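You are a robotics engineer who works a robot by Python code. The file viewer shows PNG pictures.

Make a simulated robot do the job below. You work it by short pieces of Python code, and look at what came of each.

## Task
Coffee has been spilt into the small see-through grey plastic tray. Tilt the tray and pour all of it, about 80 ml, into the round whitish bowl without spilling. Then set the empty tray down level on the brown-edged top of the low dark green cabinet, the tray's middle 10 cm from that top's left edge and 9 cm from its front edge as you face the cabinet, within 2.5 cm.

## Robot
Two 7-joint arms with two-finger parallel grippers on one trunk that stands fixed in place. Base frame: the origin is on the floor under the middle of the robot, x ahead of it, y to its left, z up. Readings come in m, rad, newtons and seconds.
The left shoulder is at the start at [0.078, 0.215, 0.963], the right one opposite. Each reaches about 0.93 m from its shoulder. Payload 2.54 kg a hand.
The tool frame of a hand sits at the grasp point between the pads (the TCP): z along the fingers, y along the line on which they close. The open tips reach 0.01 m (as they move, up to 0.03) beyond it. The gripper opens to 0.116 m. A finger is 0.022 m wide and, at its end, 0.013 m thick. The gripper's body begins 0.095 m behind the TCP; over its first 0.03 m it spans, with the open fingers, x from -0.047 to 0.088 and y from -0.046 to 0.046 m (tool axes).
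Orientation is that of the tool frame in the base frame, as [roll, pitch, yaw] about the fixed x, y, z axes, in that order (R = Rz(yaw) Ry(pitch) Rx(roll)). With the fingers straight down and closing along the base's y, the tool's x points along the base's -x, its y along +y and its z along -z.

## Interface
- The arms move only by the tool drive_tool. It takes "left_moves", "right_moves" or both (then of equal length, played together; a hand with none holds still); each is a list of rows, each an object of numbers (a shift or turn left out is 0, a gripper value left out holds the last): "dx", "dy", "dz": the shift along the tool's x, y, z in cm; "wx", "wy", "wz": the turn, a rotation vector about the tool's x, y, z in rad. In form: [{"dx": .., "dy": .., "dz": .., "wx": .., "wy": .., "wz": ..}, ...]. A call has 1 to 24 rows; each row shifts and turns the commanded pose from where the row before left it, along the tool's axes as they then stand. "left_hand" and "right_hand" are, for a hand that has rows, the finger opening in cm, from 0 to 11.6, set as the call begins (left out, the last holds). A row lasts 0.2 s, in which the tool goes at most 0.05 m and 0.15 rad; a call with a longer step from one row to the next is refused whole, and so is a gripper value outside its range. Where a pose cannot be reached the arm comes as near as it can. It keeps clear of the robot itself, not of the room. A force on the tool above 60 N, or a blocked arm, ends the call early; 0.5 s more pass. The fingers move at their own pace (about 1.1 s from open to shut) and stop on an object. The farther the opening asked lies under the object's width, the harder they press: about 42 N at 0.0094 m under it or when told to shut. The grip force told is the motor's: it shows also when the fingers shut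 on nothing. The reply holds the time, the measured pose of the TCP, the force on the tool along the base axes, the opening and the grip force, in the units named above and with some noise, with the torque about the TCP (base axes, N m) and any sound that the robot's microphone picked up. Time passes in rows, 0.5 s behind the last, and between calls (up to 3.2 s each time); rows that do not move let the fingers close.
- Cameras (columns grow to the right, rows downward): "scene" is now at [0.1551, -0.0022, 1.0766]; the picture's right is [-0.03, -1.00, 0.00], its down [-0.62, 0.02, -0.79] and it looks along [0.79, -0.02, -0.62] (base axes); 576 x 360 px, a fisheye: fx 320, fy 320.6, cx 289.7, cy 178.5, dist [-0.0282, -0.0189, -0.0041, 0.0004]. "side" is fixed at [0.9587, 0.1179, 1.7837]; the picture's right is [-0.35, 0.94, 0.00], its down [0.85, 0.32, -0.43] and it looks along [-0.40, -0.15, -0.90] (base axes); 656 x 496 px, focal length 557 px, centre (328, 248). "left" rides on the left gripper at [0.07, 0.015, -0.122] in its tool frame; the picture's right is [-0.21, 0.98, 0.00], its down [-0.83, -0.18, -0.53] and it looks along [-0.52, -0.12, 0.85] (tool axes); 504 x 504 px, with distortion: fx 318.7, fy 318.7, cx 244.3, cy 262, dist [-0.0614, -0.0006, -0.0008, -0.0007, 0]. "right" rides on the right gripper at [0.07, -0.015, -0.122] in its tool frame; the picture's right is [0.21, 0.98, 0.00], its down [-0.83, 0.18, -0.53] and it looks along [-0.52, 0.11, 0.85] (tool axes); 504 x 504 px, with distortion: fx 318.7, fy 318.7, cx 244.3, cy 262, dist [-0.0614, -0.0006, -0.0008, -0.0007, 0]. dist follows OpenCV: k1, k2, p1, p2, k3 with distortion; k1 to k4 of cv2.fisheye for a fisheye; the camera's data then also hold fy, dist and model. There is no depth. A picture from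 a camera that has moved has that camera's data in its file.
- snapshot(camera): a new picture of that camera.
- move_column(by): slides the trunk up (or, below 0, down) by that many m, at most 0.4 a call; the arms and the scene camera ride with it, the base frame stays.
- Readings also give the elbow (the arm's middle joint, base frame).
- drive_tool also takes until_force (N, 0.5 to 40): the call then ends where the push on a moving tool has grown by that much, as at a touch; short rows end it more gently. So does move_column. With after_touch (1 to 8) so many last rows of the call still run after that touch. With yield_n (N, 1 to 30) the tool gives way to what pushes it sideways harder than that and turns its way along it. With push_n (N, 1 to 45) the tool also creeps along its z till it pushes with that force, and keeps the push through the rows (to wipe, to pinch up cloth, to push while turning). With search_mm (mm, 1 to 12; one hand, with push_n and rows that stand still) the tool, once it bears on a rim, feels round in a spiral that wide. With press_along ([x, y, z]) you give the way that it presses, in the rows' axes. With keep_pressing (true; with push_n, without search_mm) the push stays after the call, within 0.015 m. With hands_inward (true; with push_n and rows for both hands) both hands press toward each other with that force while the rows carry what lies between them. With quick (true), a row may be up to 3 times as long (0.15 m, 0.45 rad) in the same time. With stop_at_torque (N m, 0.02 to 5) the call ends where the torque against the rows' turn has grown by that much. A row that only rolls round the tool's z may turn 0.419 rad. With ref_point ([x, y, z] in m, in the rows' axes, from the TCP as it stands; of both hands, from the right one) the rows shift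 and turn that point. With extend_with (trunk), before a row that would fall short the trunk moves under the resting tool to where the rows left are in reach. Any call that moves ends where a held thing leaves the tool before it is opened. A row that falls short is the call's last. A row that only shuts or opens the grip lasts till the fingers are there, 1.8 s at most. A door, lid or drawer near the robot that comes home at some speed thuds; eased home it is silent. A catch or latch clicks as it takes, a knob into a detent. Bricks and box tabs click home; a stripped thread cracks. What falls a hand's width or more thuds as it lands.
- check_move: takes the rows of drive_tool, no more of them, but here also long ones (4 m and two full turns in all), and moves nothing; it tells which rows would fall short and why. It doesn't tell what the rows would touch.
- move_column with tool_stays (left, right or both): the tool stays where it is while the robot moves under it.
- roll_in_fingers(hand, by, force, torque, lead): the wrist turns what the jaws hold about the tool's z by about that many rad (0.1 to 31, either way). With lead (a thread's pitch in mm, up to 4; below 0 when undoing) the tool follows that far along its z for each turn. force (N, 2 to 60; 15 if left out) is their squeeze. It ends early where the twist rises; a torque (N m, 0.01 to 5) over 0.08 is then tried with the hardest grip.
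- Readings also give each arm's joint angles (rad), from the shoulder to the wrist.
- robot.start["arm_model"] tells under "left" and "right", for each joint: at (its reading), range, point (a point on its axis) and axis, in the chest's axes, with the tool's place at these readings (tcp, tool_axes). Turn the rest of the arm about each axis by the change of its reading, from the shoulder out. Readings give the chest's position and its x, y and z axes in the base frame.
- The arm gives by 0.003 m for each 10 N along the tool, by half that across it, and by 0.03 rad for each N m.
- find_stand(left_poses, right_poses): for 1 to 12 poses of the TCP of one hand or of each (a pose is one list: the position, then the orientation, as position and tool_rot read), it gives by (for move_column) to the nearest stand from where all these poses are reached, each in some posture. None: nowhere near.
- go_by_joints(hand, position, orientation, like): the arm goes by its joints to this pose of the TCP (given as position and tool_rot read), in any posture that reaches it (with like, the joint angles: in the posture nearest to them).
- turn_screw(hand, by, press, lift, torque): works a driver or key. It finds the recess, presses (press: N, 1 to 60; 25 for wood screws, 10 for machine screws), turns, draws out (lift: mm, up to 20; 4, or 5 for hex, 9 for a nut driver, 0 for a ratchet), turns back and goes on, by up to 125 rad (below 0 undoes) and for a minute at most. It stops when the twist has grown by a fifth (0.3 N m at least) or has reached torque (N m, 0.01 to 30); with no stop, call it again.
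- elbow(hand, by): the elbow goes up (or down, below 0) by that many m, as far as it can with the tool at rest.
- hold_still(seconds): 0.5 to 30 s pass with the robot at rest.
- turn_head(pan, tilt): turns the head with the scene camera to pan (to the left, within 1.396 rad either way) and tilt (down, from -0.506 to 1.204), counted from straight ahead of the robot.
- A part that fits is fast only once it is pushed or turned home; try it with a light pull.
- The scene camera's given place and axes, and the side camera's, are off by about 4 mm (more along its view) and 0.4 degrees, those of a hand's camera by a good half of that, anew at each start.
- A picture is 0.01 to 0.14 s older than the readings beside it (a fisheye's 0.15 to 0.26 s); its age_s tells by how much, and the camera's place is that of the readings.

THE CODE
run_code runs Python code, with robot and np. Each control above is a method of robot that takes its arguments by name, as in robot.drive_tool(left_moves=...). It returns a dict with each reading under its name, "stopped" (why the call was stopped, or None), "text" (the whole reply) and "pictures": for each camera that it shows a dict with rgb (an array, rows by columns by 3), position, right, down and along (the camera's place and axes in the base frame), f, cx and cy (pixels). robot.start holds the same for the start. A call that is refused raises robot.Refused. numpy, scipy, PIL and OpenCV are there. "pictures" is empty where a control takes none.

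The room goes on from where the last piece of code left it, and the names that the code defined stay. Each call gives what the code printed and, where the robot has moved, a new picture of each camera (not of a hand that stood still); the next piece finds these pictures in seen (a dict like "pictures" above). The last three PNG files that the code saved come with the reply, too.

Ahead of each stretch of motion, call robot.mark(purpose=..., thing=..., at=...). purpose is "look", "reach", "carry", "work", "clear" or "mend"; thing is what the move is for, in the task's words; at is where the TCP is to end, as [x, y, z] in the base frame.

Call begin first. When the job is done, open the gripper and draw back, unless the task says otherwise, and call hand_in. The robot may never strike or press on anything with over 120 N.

Request:
begin()

```text
The code runs in /workdir/runs/start0.
time_s: 0.0
left_position: [0.4474, 0.1758, 1.1315]
left_tool_rot: [3.141, 0.002, -3.141]
left_wrist_force: [-0.4, 1.0, 0.3]
left_wrist_torque: [0.03, 0.01, 0.01]
left_gripper_width: 0.1159
left_finger_force: 0.1
left_joint angles: [2.56, 0.611, -1.822, 1.422, -0.803, 2.011, -2.258]
left_elbow: [0.2482, 0.3996, 1.2093]
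right_position: [0.359, -0.193, 1.11]
right_tool_rot: [-3.141, 0.002, 3.139]
right_wrist_force: [-0.2, -0.3, -0.3]
right_wrist_torque: [0.02, -0.03, 0.05]
right_gripper_width: 0.1162
right_finger_force: 0.0
right_joint angles: [-0.195, 2.431, 0.974, 1.742, -0.574, 1.861, -2.274]
right_elbow: [0.1424, -0.4301, 1.2321]
trunk travel left (down, up): [-0.2, 0.089]
chest position: [0.0491, 0.0003, 0.9635]
chest axes: [[1.0, -0.0002, 0.0], [0.0002, 1.0, 0.0], [0.0, 0.0, 1.0]]
head pan, tilt: [-0.024, 0.667]
at 0 s; pictures: scene, right, left, side
```

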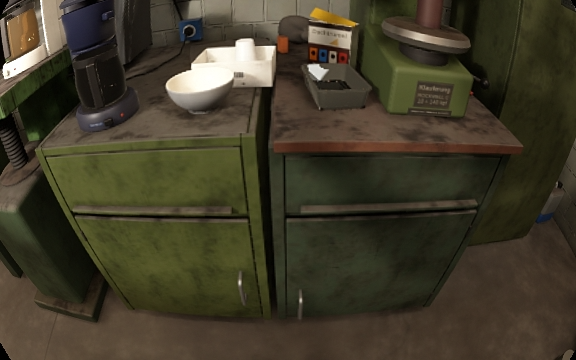

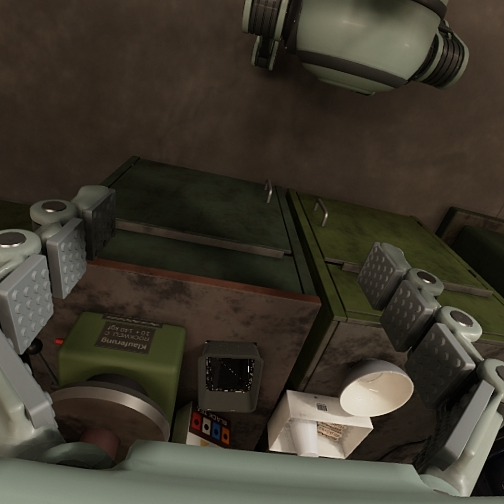

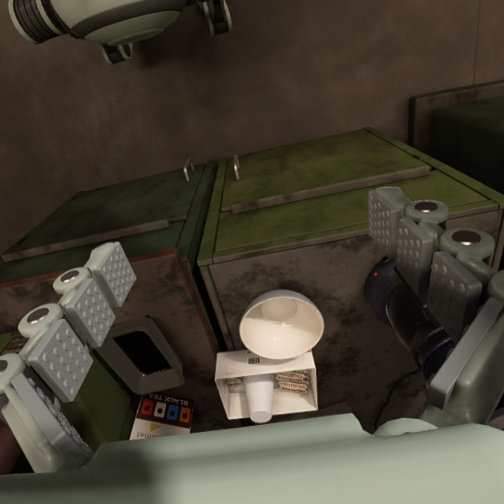

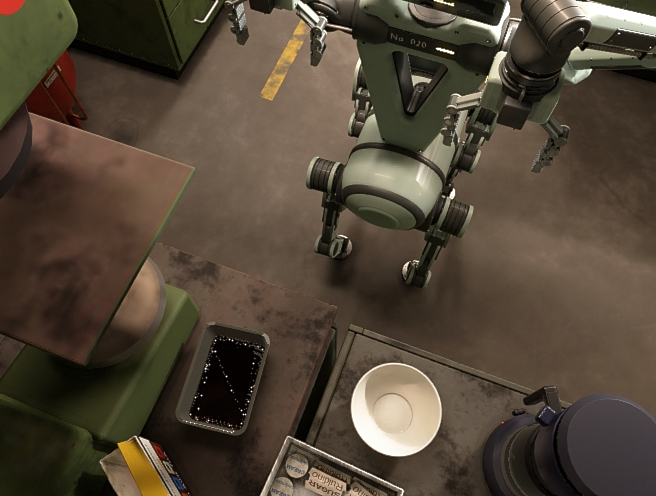

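```python
import cv2, json
from PIL import Image
S=robot.start
print(S.keys())
for k,v in S['pictures'].items():
    print(k,{a:(b if a!='rgb' else b.shape) for a,b in v.items()})
print(S['arm_model'])
def crop(p,box,s,name):
    im=Image.fromarray(p['rgb']).crop(box)
    im=im.resize((im.width*s,im.height*s),Image.BICUBIC); im.save(name)
P=S['pictures']
crop(P['scene'],(150,0,450,170),4,'a.png')
crop(P['side'],(130,220,470,496),4,'b.png')
crop(P['right'],(150,260,430,470),4,'c.png')
```

```text
dict_keys(['stopped', 'text', 'time_s', 'left_position', 'left_tool_rot', 'left_wrist_force', 'left_wrist_torque', 'left_gripper_width', 'left_finger_force', 'left_joint angles', 'left_elbow', 'right_position', 'right_tool_rot', 'right_wrist_force', 'right_wrist_torque', 'right_gripper_width', 'right_finger_force', 'right_joint angles', 'right_elbow', 'trunk travel left (down, up)', 'chest position', 'chest axes', 'head pan, tilt', 'pictures', 'arm_model'])
scene {'position': array([ 0.1551, -0.0022,  1.0766]), 'right': array([-0.0253, -0.9997,  0.    ]), 'down': array([-0.6184,  0.0156, -0.7857]), 'along': array([ 0.7855, -0.0199, -0.6186]), 'f': 320.0, 'cx': 289.7, 'cy': 178.5, 'fy': 320.6, 'dist': array([-0.0282, -0.0189, -0.0041,  0.0004]), 'model': 'fisheye', 'age_s': 0.179, 'rgb': (360, 576, 3)}
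right {'position': array([ 0.2889, -0.2067,  1.2313]), 'right': array([-2.132e-01,  9.771e-01, -7.000e-04]), 'down': array([0.8248, 0.1804, 0.5358]), 'along': array([ 0.5236,  0.1136, -0.8444]), 'f': 318.7, 'cx': 244.3, 'cy': 262.0, 'fy': 318.7, 'dist': array([-0.0614, -0.0006, -0.0008, -0.0007,  0.    ]), 'model': 'radial', 'age_s': 0.022, 'rgb': (504, 504, 3)}
left {'position': array([0.3774, 0.1909, 1.2533]), 'right': array([ 2.148e-01,  9.766e-01, -7.000e-04]), 'down': array([ 0.8264, -0.1814,  0.5332]), 'along': array([ 0.5206, -0.1151, -0.846 ]), 'f': 318.7, 'cx': 244.3, 'cy': 262.0, 'fy': 318.7, 'dist': array([-0.0614, -0.0006, -0.0008, -0.0007,  0.    ]), 'model': 'radial', 'age_s': 0.052, 'rgb': (504, 504, 3)}
side {'position': array([0.9587, 0.1179, 1.7837]), 'right': array([-0.3518,  0.9361,  0.    ]), 'down': array([ 0.8465,  0.3181, -0.4269]), 'along': array([-0.3996, -0.1502, -0.9043]), 'f': 556.9, 'cx': 328.0, 'cy': 248.0, 'age_s': 0.052, 'rgb': (496, 656, 3)}
{'left': {'at': [2.56075, 0.61121, -1.82282, 1.42262, -0.80268, 2.00992, -2.25811], 'range': [[-1.15192, 2.96706], [-0.40143, 2.56563], [-2.56563, 2.56563], [0.03491, 2.51327], [-2.86234, 2.86234], [-2.00713, 2.00713], [-3.00197, 3.00197]], 'point': [[0.03, 0.1506, 0.0], [0.03, 0.215, 0.0], [0.0772, 0.2753, 0.0719], [0.1975, 0.4, 0.2462], [0.2674, 0.3376, 0.305], [0.4001, 0.1758, 0.4034], [0.4001, 0.1758, 0.3484]], 'axis': [[0.0, -1.0, 0.0], [-0.836, 0.0, 0.5487], [-0.4493, -0.5739, -0.6846], [0.7311, 0.2042, -0.651], [-0.5741, 0.6996, -0.4253], [0.7731, 0.6343, -0.0002], [0.0, 0.0002, 1.0]], 'slides': [False, False, False, False, False, False, False], 'tcp': [0.4001, 0.1758, 0.1684], 'tool_axes': [[-1.0, 0.0002, 0.0], [0.0002, 1.0, -0.0002], [0.0, -0.0002, -1.0]]}, 'right': {'at': [-0.19565, 2.43212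, 0.97477, 1.74254, -0.57386, 1.86017, -2.27416], 'range': [[-1.15192, 2.96706], [-0.40143, 2.56563], [-2.56563, 2.56563], [0.03491, 2.51327], [-2.86234, 2.86234], [-2.00713, 2.00713], [-3.00197, 3.00197]], 'point': [[0.03, -0.1506, 0.0], [0.03, -0.215, 0.0], [0.0455, -0.2834, 0.0781], [0.0947, -0.4305, 0.2689], [0.1674, -0.3617, 0.3161], [0.3109, -0.193, 0.3823], [0.311, -0.193, 0.3273]], 'axis': [[0.0, -1.0, 0.0], [-0.9809, 0.0, 0.1944], [0.1475, -0.6515, 0.7442], [-0.7406, 0.4259, 0.5197], [0.6207, 0.7299, 0.2863], [-0.7617, 0.6479, -0.0006], [0.0012, 0.0004, -1.0]], 'slides': [False, False, False, False, False, False, False], 'tcp': [0.3112, -0.1929, 0.1473], 'tool_axes': [[-1.0, 0.0015, -0.0012], [0.0015, 1.0, 0.0004], [0.0012, 0.0004, -1.0]]}}
at 0 s; pictures: a.png, b.png, c.png
```

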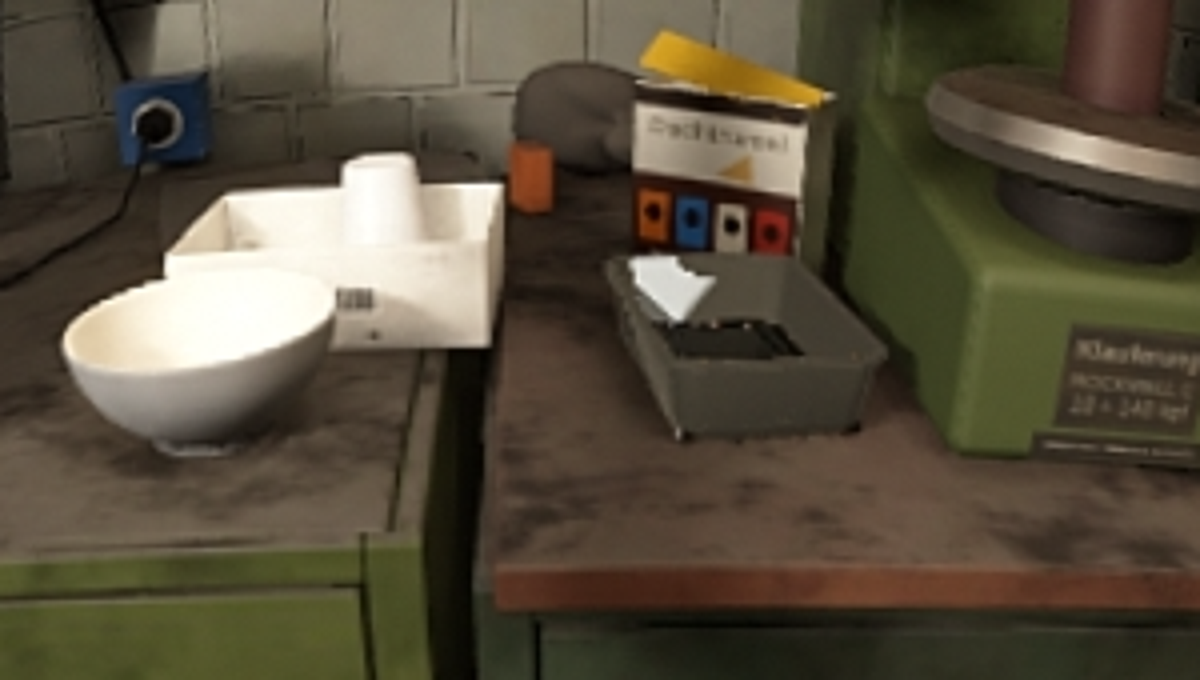

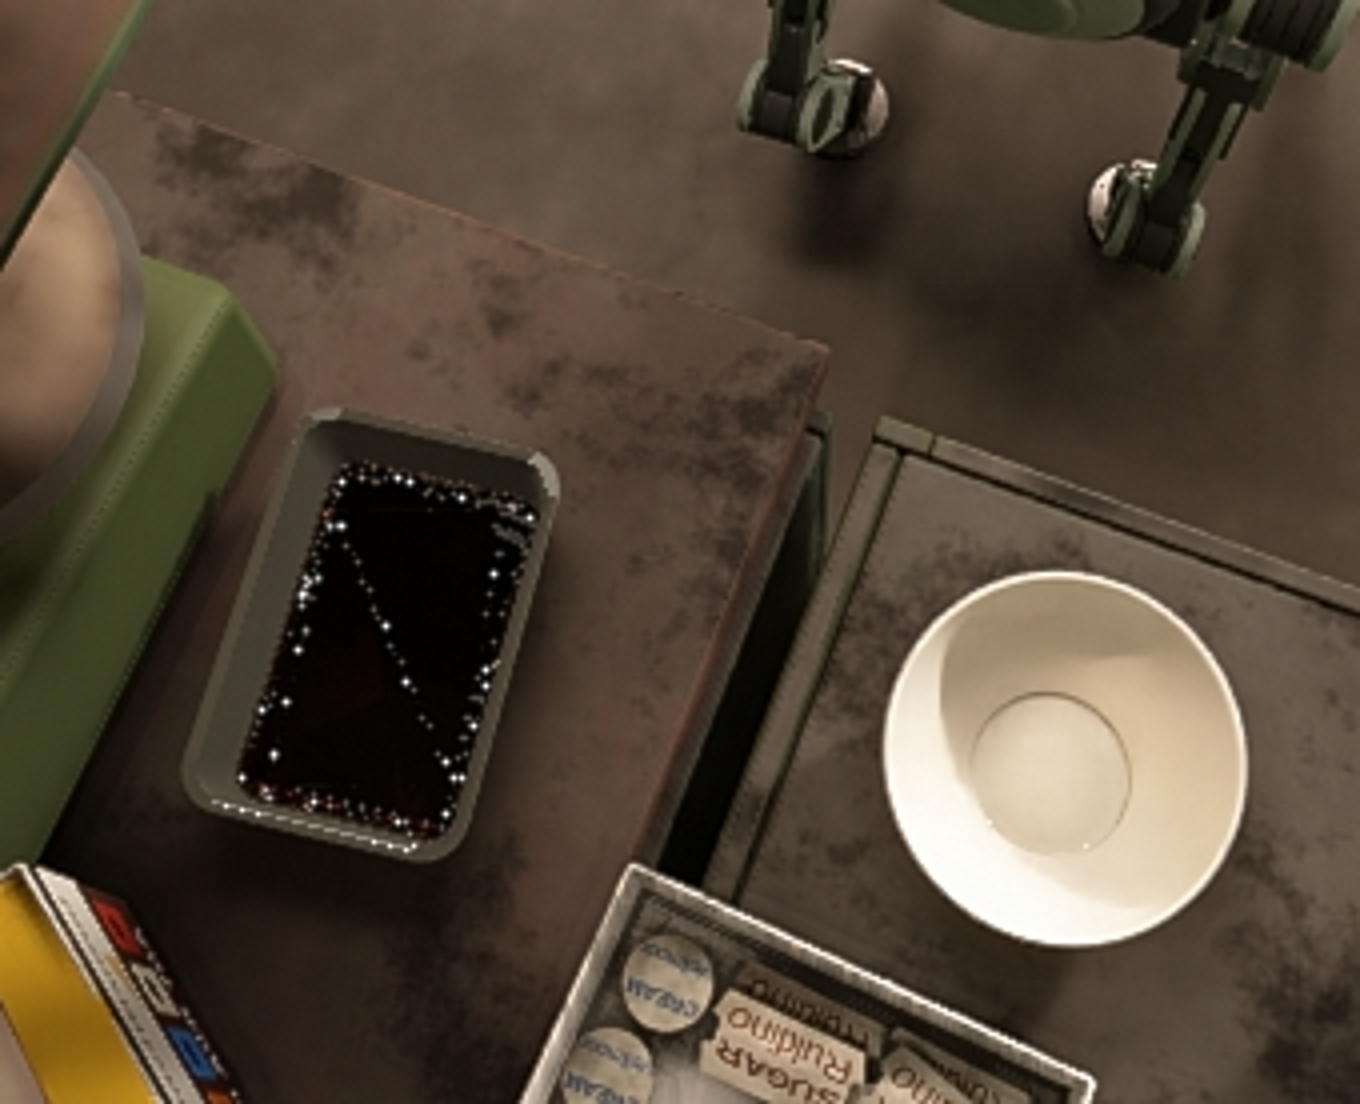

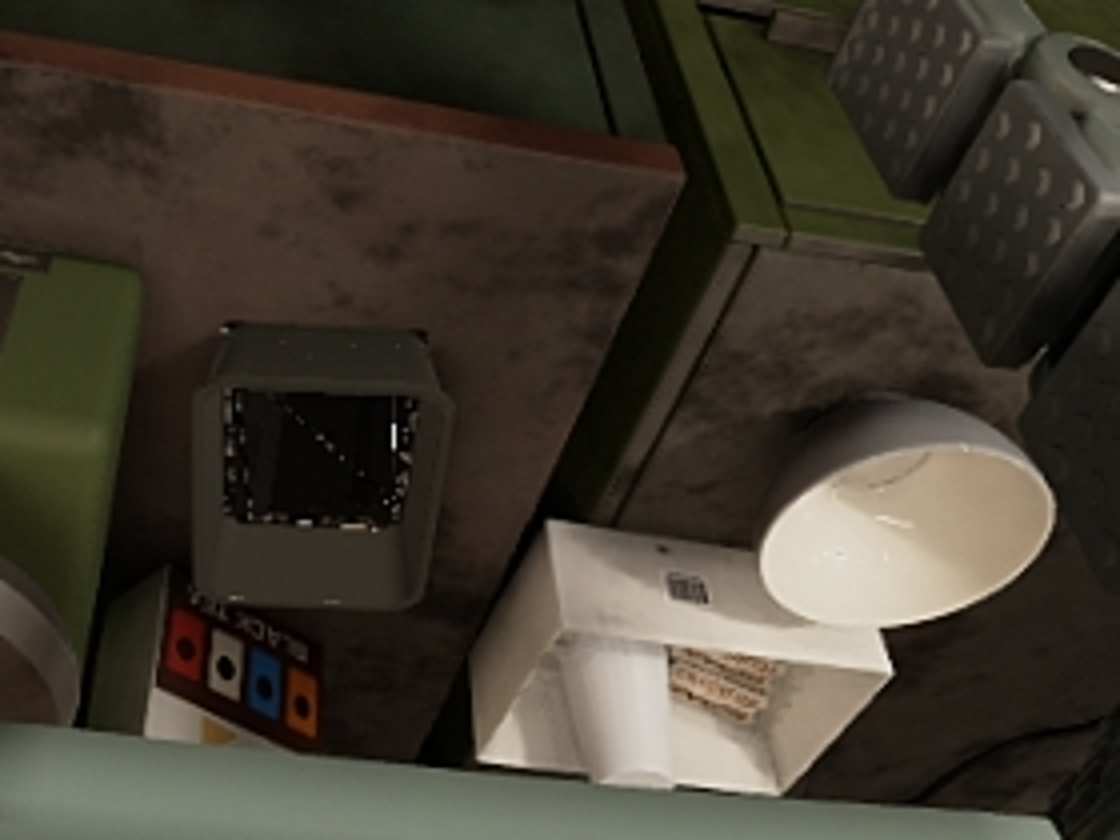

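```python
from scipy.spatial.transform import Rotation as Rot
from scipy.optimize import least_squares
from PIL import ImageDraw
def ray(p,u,v):
    fx=p['f']; fy=p.get('fy',fx)
    m=p.get('model')
    K=np.array([[fx,0,p['cx']],[0,fy,p['cy']],[0,0,1.]])
    pt=np.array([[[u,v]]],float)
    if m=='fisheye': xy=cv2.fisheye.undistortPoints(pt,K,np.array(p['dist']).reshape(4,1))[0,0]
    elif m=='radial': xy=cv2.undistortPointsIter(pt,K,np.array(p['dist']),None,None,(cv2.TERM_CRITERIA_COUNT,50,0))[0,0]
    else: xy=np.array([(u-p['cx'])/fx,(v-p['cy'])/fy])
    d=xy[0]*p['right']+xy[1]*p['down']+p['along']
    return d/np.linalg.norm(d)
def proj(p,X):
    X=np.atleast_2d(np.array(X,float))-p['position']
    c=np.stack([X@p['right'],X@p['down'],X@p['along']],1)
    fx=p['f']; fy=p.get('fy',fx); m=p.get('model')
    x=c[:,0]/c[:,2]; y=c[:,1]/c[:,2]
    if m=='fisheye':
        r=np.hypot(c[:,0],c[:,1]); th=np.arctan2(r,c[:,2]); k=p['dist']
        td=th*(1+k[0]*th**2+k[1]*th**4+k[2]*th**6+k[3]*th**8)
        x=td*c[:,0]/r; y=td*c[:,1]/r
    elif m=='radial':
        k=p['dist']; r2=x*x+y*y; f=1+k[0]*r2+k[1]*r2**2+k[4]*r2**3
        x,y=x*f+2*k[2]*x*y+k[3]*(r2+2*x*x), y*f+k[2]*(r2+2*y*y)+2*k[3]*x*y
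    return np.stack([fx*x+p['cx'],fy*y+p['cy']],1)
def tri(obs):
    A=np.zeros((3,3));b=np.zeros(3)
    for p,u,v in obs:
        d=ray(p,u,v);M=np.eye(3)-np.outer(d,d);A+=M;b+=M@p['position']
    X=np.linalg.solve(A,b)
    return X,[np.round(proj(p,X)[0]-[u,v],1) for p,u,v in obs]
def onz(p,u,v,z):
    d=ray(p,u,v); return p['position']+d*(z-p['position'][2])/d[2]
def grid(p,box,s,name,gain=1.0,step=10,curves=None,pts=None,gamma=1.0):
    a=p['rgb'].astype(float)/255
    a=np.clip((a*gain)**gamma,0,1)
    im=Image.fromarray((a*255).astype(np.uint8)).crop(box)
    im=im.resize((im.width*s,im.height*s),Image.BICUBIC)
    d=ImageDraw.Draw(im)
    f=lambda u,v:((u-box[0]+.5)*s,(v-box[1]+.5)*s)
    if step:
        for u in range((box[0]//step+1)*step,box[2],step):
            x=f(u,0)[0]; d.line([(x,0),(x,8)],fill=(0,255,255)); d.text((x+2,8),str(u),fill=(0,255,255))
            for v in range((box[1]//step+1)*step,box[3],step):
                y=f(0,v)[1]; d.point([(x,y),(x+1,y),(x,y+1),(x-1,y),(x,y-1)],fill=(0,255,255))
        for v in range((box[1]//step+1)*step,box[3],step):
            y=f(0,v)[1]; d.text((2,y-5),str(v),fill=(0,255,255))
    for c in curves or []:
        q=proj(p,c); d.line([f(*w) for w in q],fill=(255,0,255),width=1)
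    for c in (pts if pts is not None else []):
        x,y=f(*proj(p,c)[0]); d.ellipse([x-3,y-3,x+3,y+3],outline=(255,255,0))
    im.save(name)
grid(P['scene'],(260,45,400,165),9,'a.png',gain=1.5,gamma=.8)
grid(P['side'],(160,290,360,450),7,'b.png',gain=1.5,gamma=.8)
grid(P['right'],(180,285,340,425),8,'c.png',gain=1.8,gamma=.8)
```

```text
at 0 s; pictures: a.png, b.png, c.png
```

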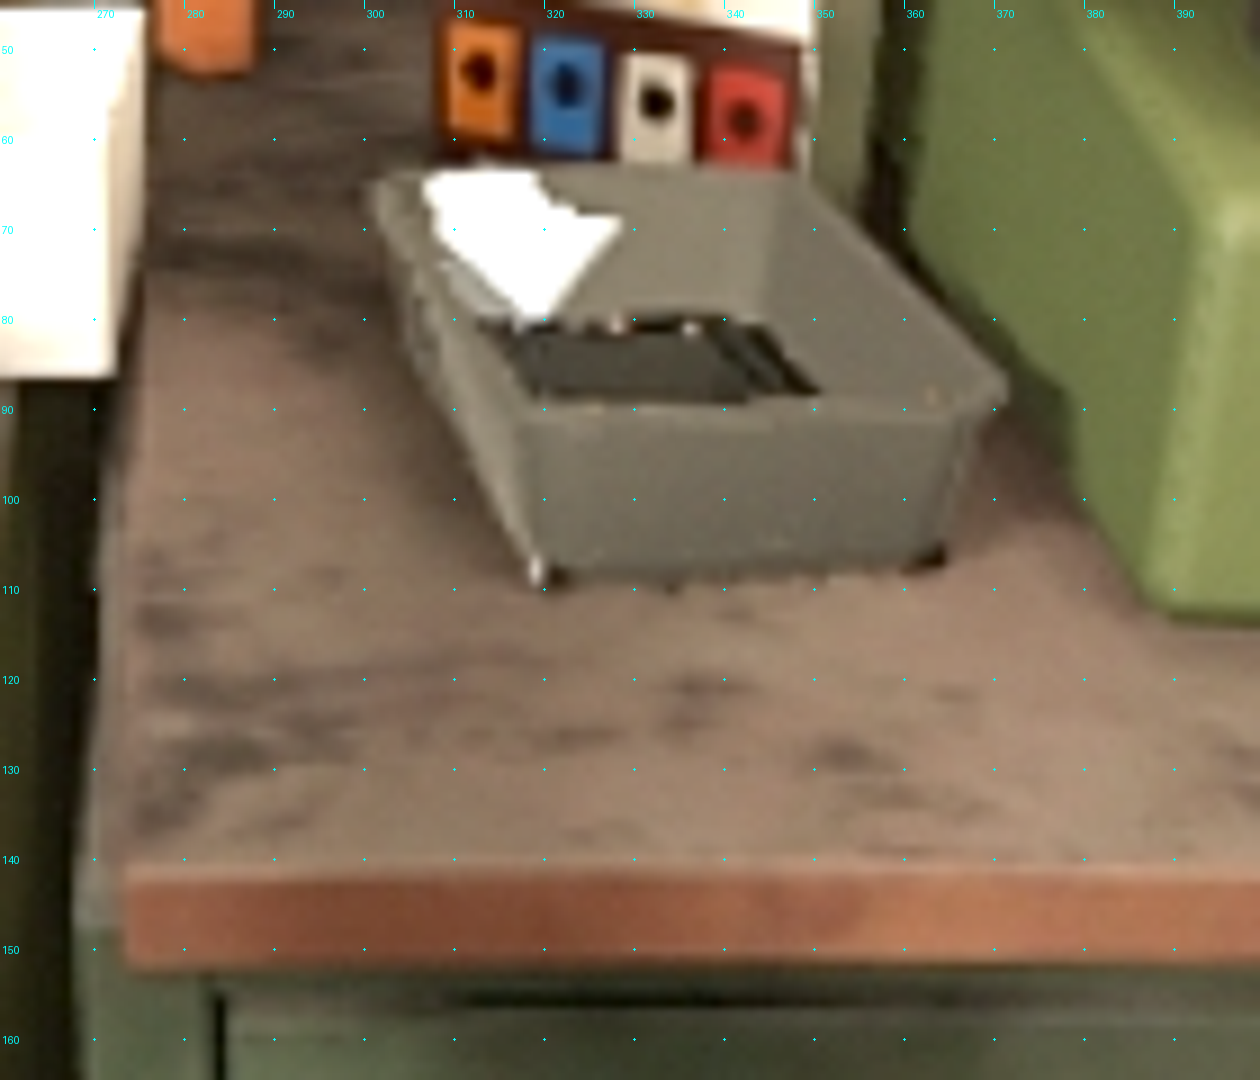

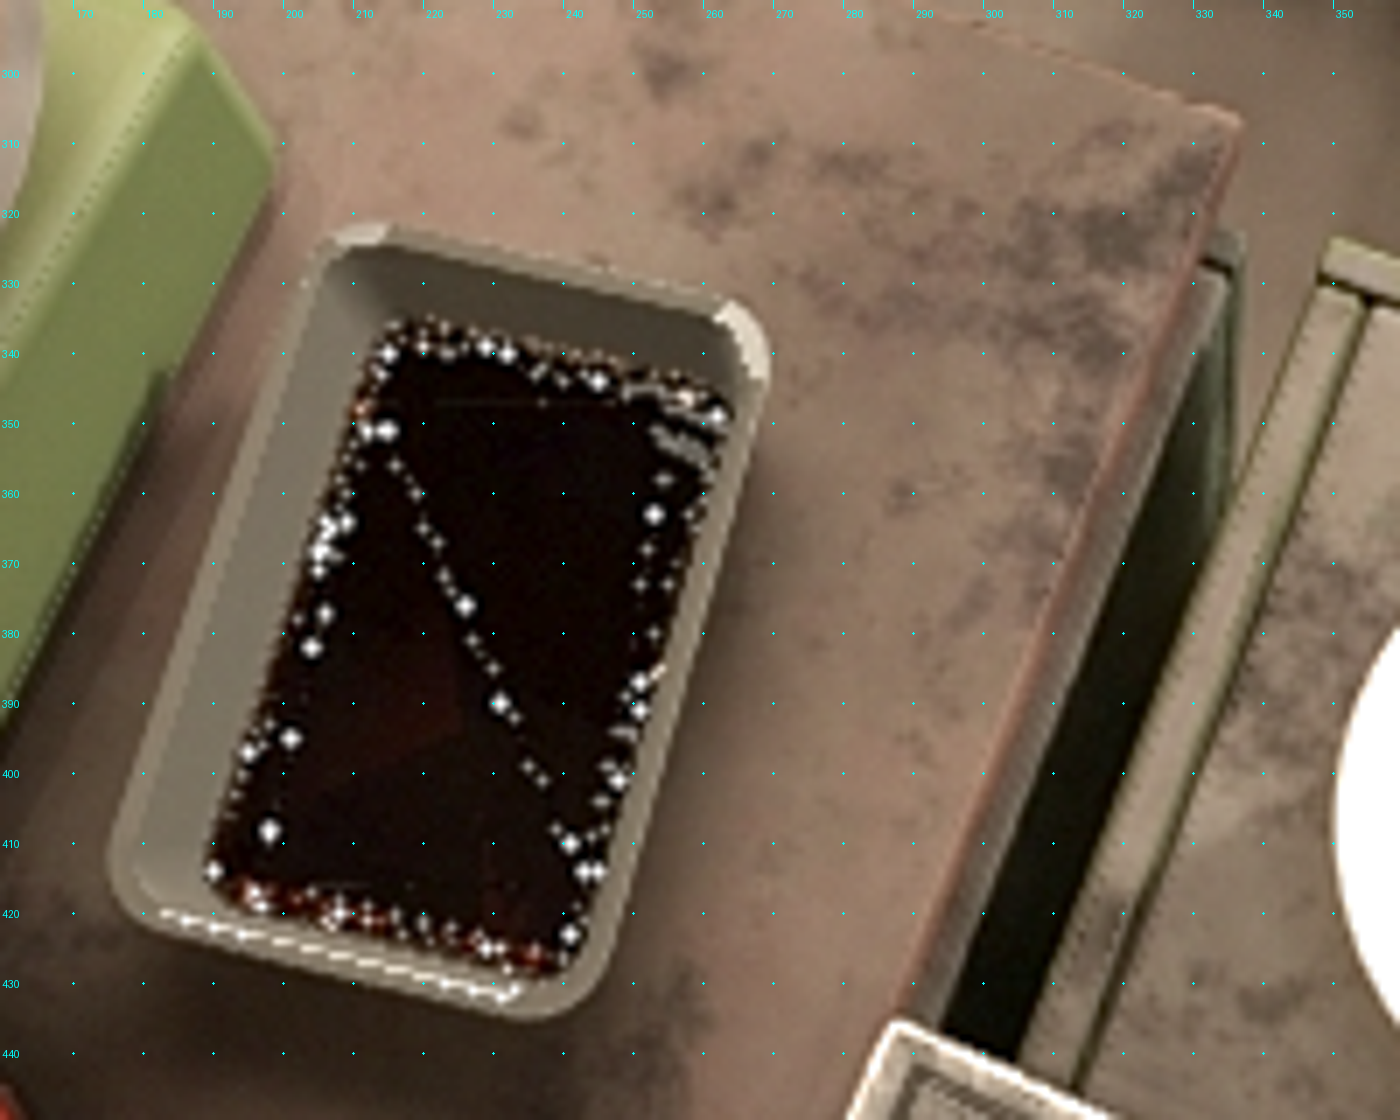

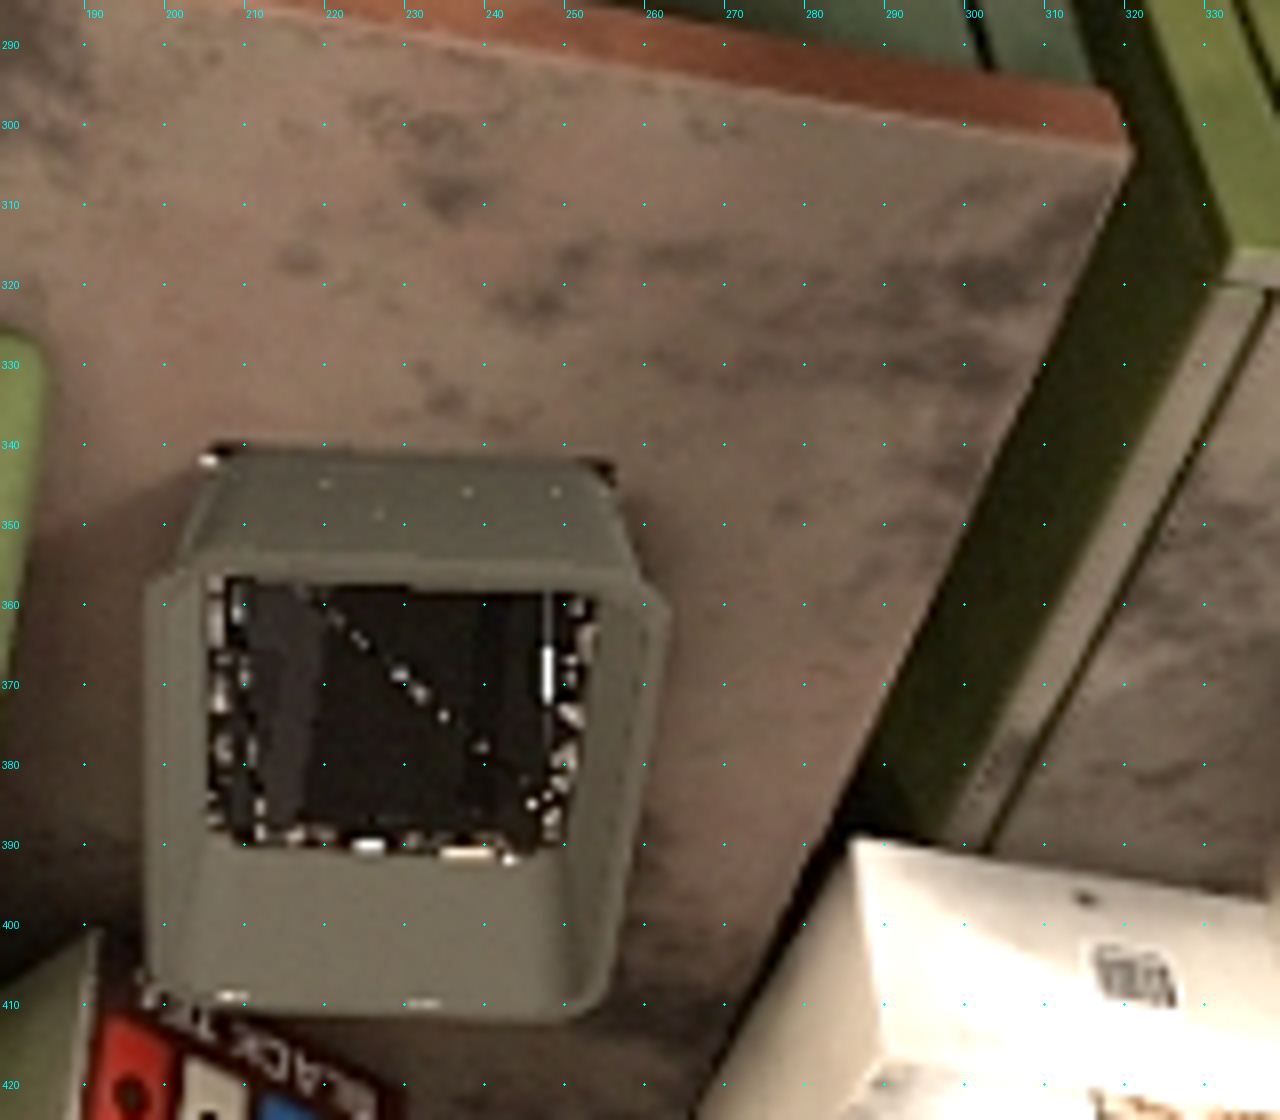

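```python
grid(P['left'],(85,235,245,405),7,'a.png',gain=1.8,gamma=.8)
grid(P['left'],(200,275,340,430),7,'b.png',gain=1.0,gamma=1)
grid(P['scene'],(155,30,285,150),9,'c.png',gain=1.0,gamma=1)
print(tri([(P['scene'],273.3,141.8),(P['side'],337,306.3),(P['right'],321,303.5)]))
```

```text
(array([0.62540637, 0.01148717, 0.78494207]), [array([1.6, 1. ]), array([0.3, 0.1]), array([1. , 1.1])])
at 0 s; pictures: a.png, b.png, c.png
```

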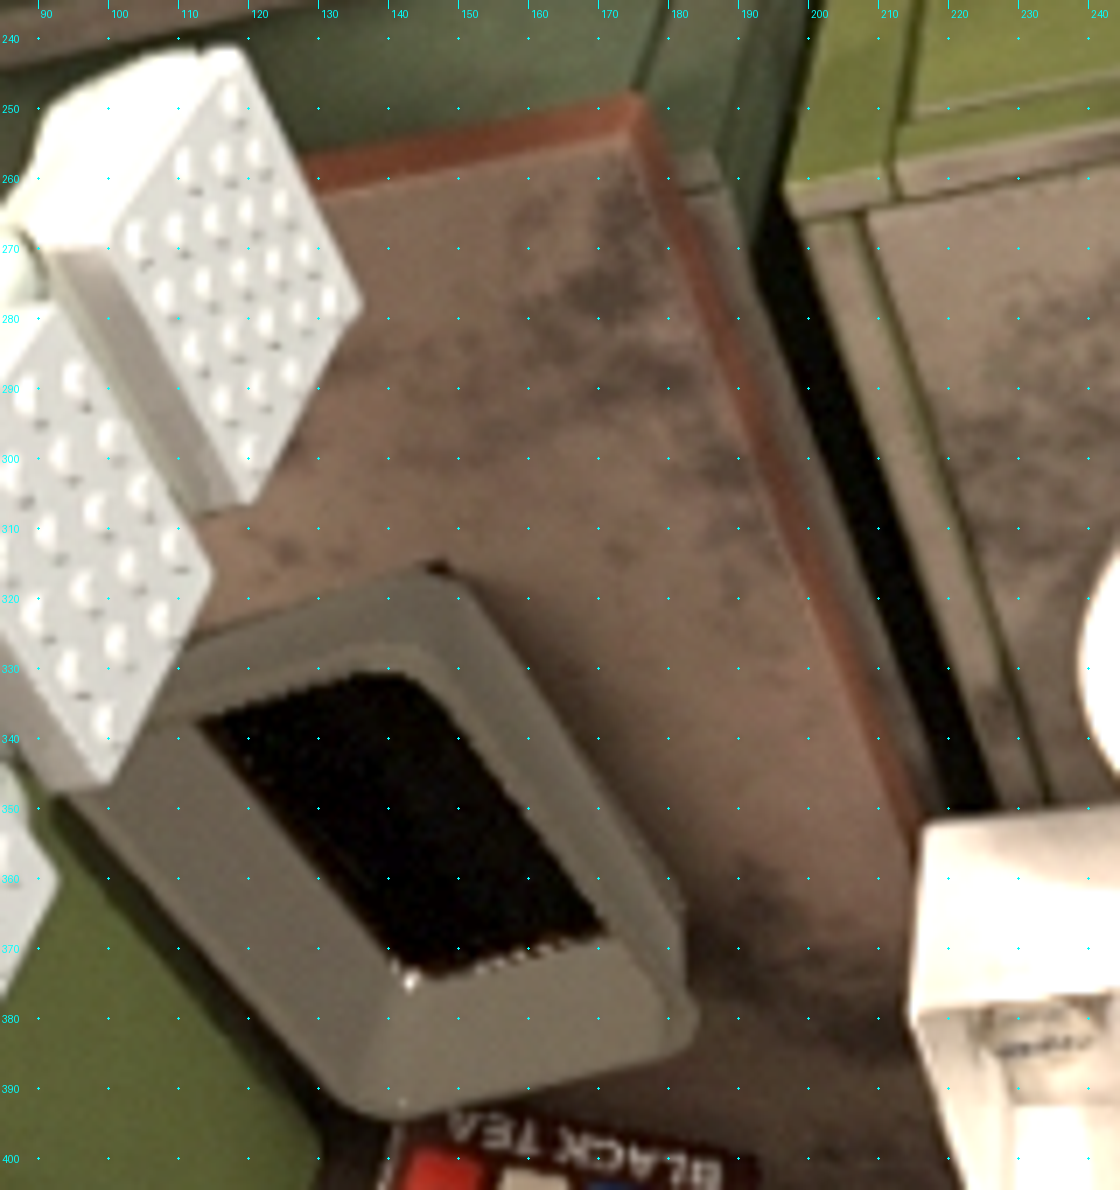

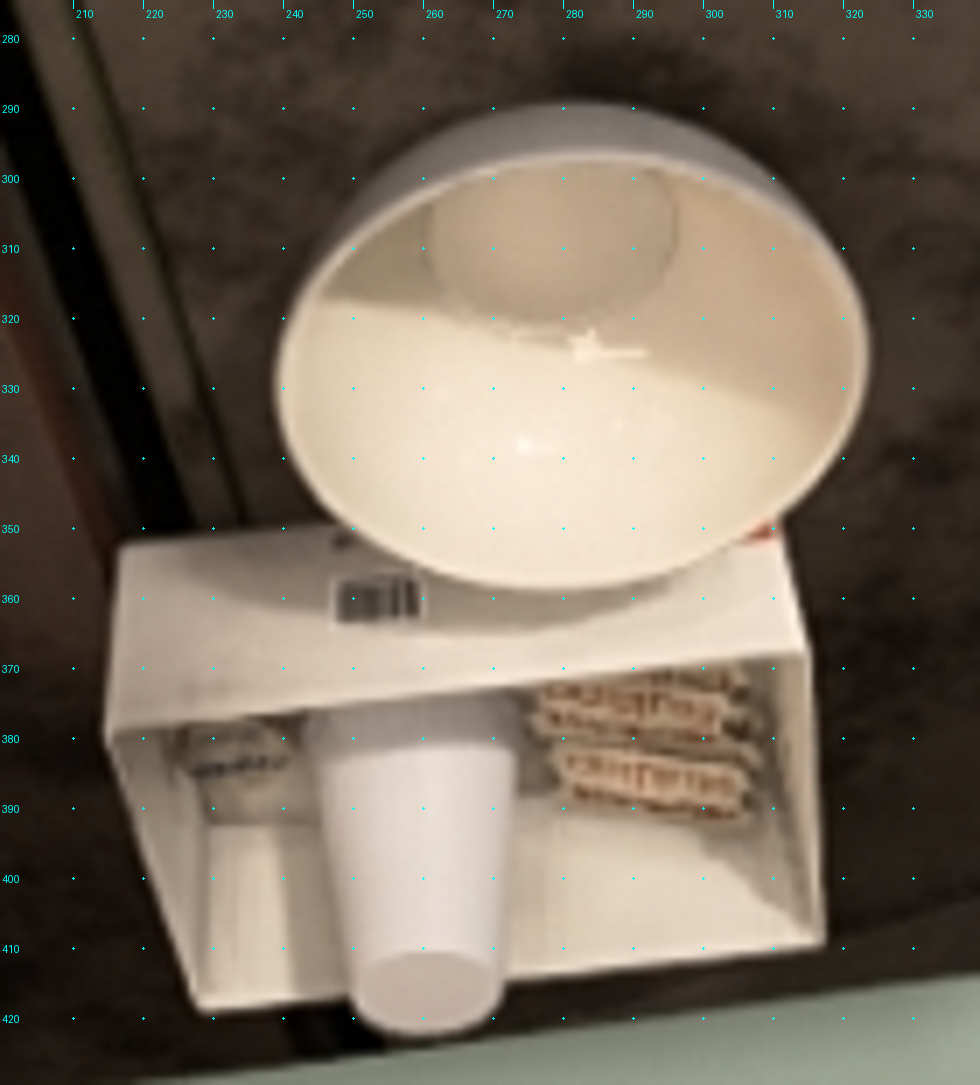

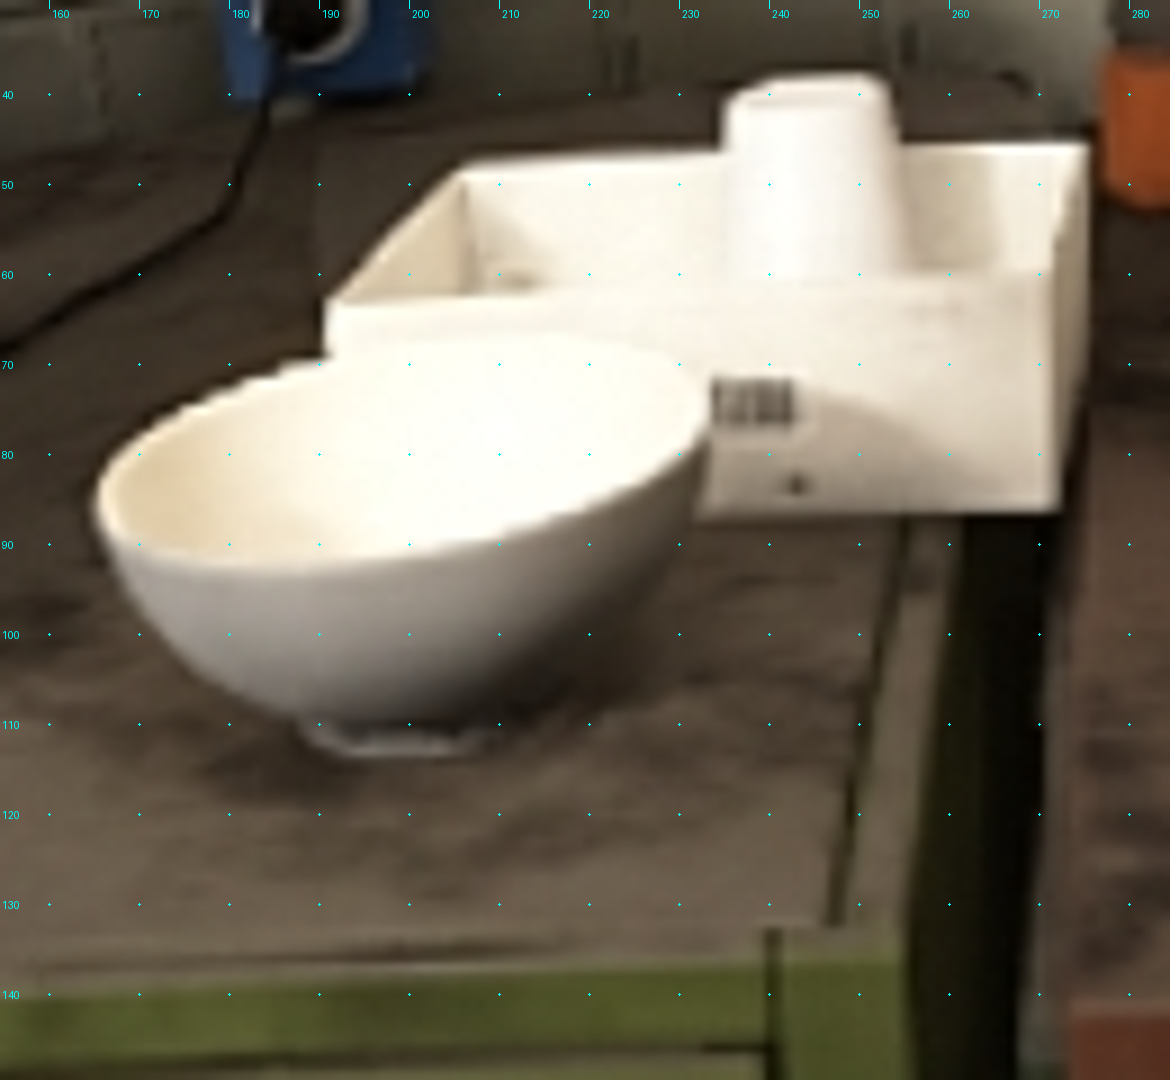

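```python
pts={
 'topFL':{'scene':(273.3,141.8),'side':(337,306.3),'right':(321,303.5),'left':(174,253.8)},
 'topFLlow':{'scene':(273.3,152.2),'right':(318,295.7),'left':(175.5,247.8)},
 'cab2FR':{'scene':(255,136.3),'side':(349.8,323.5),'right':(333.5,315.3),'left':(196,260.8)},
 'boxFRtop':{'scene':(271.5,59.6),'side':(287.7,435),'left':(214.5,379.5),'right':(290.3,418.5)},
 'boxFRlow':{'scene':(272,86.5),'right':(285.8,389.2),'left':(216.3,352.5)},
 'boxdot':{'scene':(243,83.3),'right':(315.1,396.7),'left':(248.7,351.8)},
 'boxBRtop':{'scene':(275.5,45.5),'left':(227.8,419.2),'right':(268.7,450.3)},
 'boxFLtop':{'scene':(190.5,62.8),'left':(315.2,367.3),'right':(372.5,428),'side':(403.5,490.5)},
 'boxBLtop':{'scene':(205.5,47.8),'left':(317.4,409.3),'right':(345,458)},
 'spot1':{'side':(262,318.5),'right':(246,322),'left':(126,313),'scene':(336,121)},
 'spot2':{'side':(234,307.3),'right':(217,317),'scene':(365.5,121.7)},
 'spot3':{'side':(255,300),'right':(236,308.5),'scene':(352.5,128.2)},
 'trayBFL':{'scene':(320,109),'right':(255.5,342.5),'left':(147,315.3)},
 'trayBFR':{'scene':(364,107),'right':(206,340.5)},
}
for k,o in pts.items():
    X,e=tri([(P[c],*uv) for c,uv in o.items()]); print(k,X.round(4),dict(zip(o,[tuple(x) for x in e])))
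```

```text
topFL [0.6251 0.0118 0.7844] {'scene': (np.float64(1.4), np.float64(1.4)), 'side': (np.float64(0.5), np.float64(0.1)), 'right': (np.float64(1.2), np.float64(0.9)), 'left': (np.float64(-0.3), np.float64(0.7))}
topFLlow [0.6249 0.0114 0.7628] {'scene': (np.float64(2.0), np.float64(1.4)), 'right': (np.float64(1.7), np.float64(1.1)), 'left': (np.float64(0.2), np.float64(0.4))}
cab2FR [0.6478 0.0451 0.7832] {'scene': (np.float64(1.3), np.float64(1.1)), 'side': (np.float64(0.3), np.float64(-0.1)), 'right': (np.float64(1.1), np.float64(0.6)), 'left': (np.float64(0.2), np.float64(0.8))}
boxFRtop [0.8783 0.0205 0.8555] {'scene': (np.float64(0.5), np.float64(0.9)), 'side': (np.float64(0.8), np.float64(-0.2)), 'left': (np.float64(-0.2), np.float64(1.5)), 'right': (np.float64(0.3), np.float64(-0.1))}
boxFRlow [0.8761 0.0197 0.787 ] {'scene': (np.float64(1.0), np.float64(1.0)), 'right': (np.float64(1.3), np.float64(0.4)), 'left': (np.float64(-0.1), np.float64(1.0))}
boxdot [0.8788 0.0893 0.796 ] {'scene': (np.float64(1.1), np.float64(1.3)), 'right': (np.float64(1.5), np.float64(0.7)), 'left': (np.float64(-0.2), np.float64(1.0))}
boxBRtop [1.0173 0.0126 0.855 ] {'scene': (np.float64(0.7), np.float64(0.7)), 'left': (np.float64(-0.1), np.float64(1.0)), 'right': (np.float64(1.0), np.float64(0.1))}
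boxFLtop [0.8901 0.2171 0.8525] {'scene': (np.float64(1.1), np.float64(2.0)), 'left': (np.float64(0.1), np.float64(1.9)), 'right': (np.float64(1.2), np.float64(1.0)), 'side': (np.float64(0.7), np.float64(-0.7))}
boxBLtop [1.0237 0.2084 0.8552] {'scene': (np.float64(0.8), np.float64(1.4)), 'left': (np.float64(-0.4), np.float64(1.2)), 'right': (np.float64(1.6), np.float64(0.9))}
spot1 [ 0.7042 -0.1109  0.7913] {'side': (np.float64(-1.2), np.float64(2.5)), 'right': (np.float64(1.1), np.float64(5.7)), 'left': (np.float64(-0.6), np.float64(-9.5)), 'scene': (np.float64(2.4), np.float64(-2.7))}
spot2 [ 0.6965 -0.1685  0.7868] {'side': (np.float64(0.7), np.float64(0.4)), 'right': (np.float64(0.9), np.float64(1.2)), 'scene': (np.float64(1.9), np.float64(0.8))}
spot3 [ 0.6692 -0.1373  0.7865] {'side': (np.float64(0.7), np.float64(0.4)), 'right': (np.float64(1.2), np.float64(1.5)), 'scene': (np.float64(2.3), np.float64(1.1))}
trayBFL [ 0.7426 -0.0824  0.7901] {'scene': (np.float64(1.7), np.float64(1.1)), 'right': (np.float64(1.5), np.float64(0.9)), 'left': (np.float64(0.2), np.float64(0.5))}
trayBFR [ 0.7625 -0.1792  0.787 ] {'scene': (np.float64(1.1), np.float64(1.0)), 'right': (np.float64(0.9), np.float64(1.2))}
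at 0 s; pictures: none, as the robot has not moved
```

```python
del pts['spot1']['left']
def g2(l,box,s): return [(box[0]+x/s-.5,box[1]+y/s-.5) for x,y in l]
rim={'side':g2([(380,224),(500,250),(600,272),(720,296),(755,318),(770,360),(745,450),(700,620),(650,800),(610,955),(585,1000),(530,1021),(400,996),(250,960),(160,935),(120,905),(107,860),(150,720),(220,520),(290,310),(320,248),(345,228)],(160,290),7),
 'right':g2([(146,600),(146,750),(146,900),(150,960),(170,1000),(250,1015),(400,1020),(540,1023),(595,1005),(615,950),(640,790),(668,620)],(180,285),8),
 'left':g2([(698,1010),(685,1048),(550,1085),(400,1119),(350,1108),(200,945),(100,830)],(85,235),7),
 'scene':g2([(365,190),(390,173),(600,166),(790,170),(900,280),(1008,380)],(260,45),9)}
bowl={'side':g2([(1060,570),(1247,765),(1070,946),(884,750),(935,626),(1195,632),(1195,893),(940,885)],(130,220),4),
 'left':g2([(276,385),(869,350),(550,590),(590,150),(340,515),(790,510),(340,250),(790,218)],(200,275),7),
 'scene':g2([(95,495),(150,422),(300,362),(250,573),(450,548),(650,475),(712,405)],(155,30),9),
 'right':g2([(758,565),(1056,510),(880,627),(950,443),(830,478),(1000,592)],(150,260),4)}
def rrect(cx,cy,z,yaw,L,W,r,n=12):
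    o=[]
    for i,(sx,sy) in enumerate([(1,1),(-1,1),(-1,-1),(1,-1)]):
        for a in np.linspace(0,np.pi/2,n)+i*np.pi/2:
            o.append([sx*(L/2-r)+r*np.cos(a),sy*(W/2-r)+r*np.sin(a)])
    o.append(o[0]); o=np.array(o); c,s=np.cos(yaw),np.sin(yaw)
    return np.stack([cx+c*o[:,0]-s*o[:,1],cy+s*o[:,0]+c*o[:,1],np.full(len(o),z)],1)
def circ(cx,cy,z,r,n=90):
    a=np.linspace(0,2*np.pi,n); return np.stack([cx+r*np.cos(a),cy+r*np.sin(a),np.full(n,z)],1)
def dpoly(q,uv):
    a=q[:-1];b=q[1:];d=b-a;uv=np.array(uv)
    t=np.clip(((uv-a)*d).sum(1)/np.maximum((d*d).sum(1),1e-12),0,1)
    e=uv-(a+t[:,None]*d); n=np.linalg.norm(e,axis=1); i=n.argmin()
    return n[i]*np.sign(d[i,0]*e[i,1]-d[i,1]*e[i,0])
def adj(p,x):
    q=dict(p); B=np.stack([p['right'],p['down'],p['along']],1)
    B2=B@Rot.from_rotvec(x[3:]).as_matrix()
    q['position']=p['position']+B@x[:3]; q['right'],q['down'],q['along']=B2.T
    return q
cams=['scene','side','right','left']; names=list(pts)
X0=np.array([tri([(P[c],*uv) for c,uv in pts[k].items()])[0] for k in names])
def res(x):
    C={c:adj(P[c],x[6*i:6*i+6]) for i,c in enumerate(cams)}
    r=[]
    for i,c in enumerate(cams):
        k=1 if i<2 else .6
        r+=list(x[6*i:6*i+3]/(np.array([.0025,.0025,.004])*k))+list(x[6*i+3:6*i+6]/(.005*k))
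    T=x[24:31];Bw=x[31:35];X=x[35:].reshape(-1,3)
    for k,Y in zip(names,X):
        for c,uv in pts[k].items(): r+=list((proj(C[c],Y)[0]-uv)/.5)
    for c,l in rim.items():
        q=proj(C[c],rrect(*T)); r+=[dpoly(q,uv)/.5 for uv in l]
    for c,l in bowl.items():
        q=proj(C[c],circ(*Bw)); r+=[dpoly(q,uv)/.5 for uv in l]
    return np.array(r)
x0=np.r_[np.zeros(24),[.82,-.12,.83,.15,.18,.12,.015],[.77,.19,.85,.075],X0.ravel()]
sol=least_squares(res,x0,loss='soft_l1',x_scale=.01)
x=sol.x; np.set_printoptions(suppress=True,precision=4)
print(x[:24].reshape(4,6)); print('tray',x[24:31],'bowl',x[31:35]); 
for k,Y in zip(names,x[35:].reshape(-1,3)): print(k,Y)
print(np.sqrt(np.mean(sol.fun**2)))
CORR={c:x[6*i:6*i+6].copy() for i,c in enumerate(cams)}
C={c:adj(P[c],CORR[c]) for c in cams}
T=x[24:31].copy();Bw=x[31:35].copy()
cv=[rrect(*T),circ(*Bw)]
grid(C['side'],(160,290,460,470),5,'a.png',gain=1.5,gamma=.8,curves=cv,step=0)
grid(C['right'],(180,285,420,425),6,'b.png',gain=1.8,gamma=.8,curves=cv,step=0)
grid(C['scene'],(155,45,400,165),6,'c.png',gain=1.5,gamma=.8,curves=cv,step=0)
```

```text
[[ 0.0019  0.0011 -0.003  -0.0074  0.0039 -0.0034]
 [ 0.0006  0.0002  0.0004 -0.0014 -0.0002 -0.0002]
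 [ 0.0001  0.0005  0.0015  0.0012  0.0016  0.0022]
 [ 0.      0.0001 -0.0009 -0.001   0.0008  0.0012]]
tray [ 0.828  -0.1209  0.8323  0.1398  0.1782  0.1221  0.0179] bowl [0.7775 0.169  0.8493 0.074 ]
topFL [0.626  0.0112 0.781 ]
topFLlow [0.6264 0.0104 0.7586]
cab2FR [0.6488 0.0447 0.7797]
boxFRtop [0.8799 0.0202 0.8523]
boxFRlow [0.8803 0.0187 0.7819]
boxdot [0.8838 0.089  0.7903]
boxBRtop [1.0225 0.0116 0.8506]
boxFLtop [0.8923 0.2176 0.8484]
boxBLtop [1.033  0.21   0.8484]
spot1 [ 0.6983 -0.1119  0.7823]
spot2 [ 0.6966 -0.1697  0.7831]
spot3 [ 0.6693 -0.1385  0.783 ]
trayBFL [ 0.7443 -0.0841  0.7863]
trayBFR [ 0.7591 -0.1807  0.7858]
0.5997291955180564
at 0 s; pictures: a.png, b.png, c.png
```

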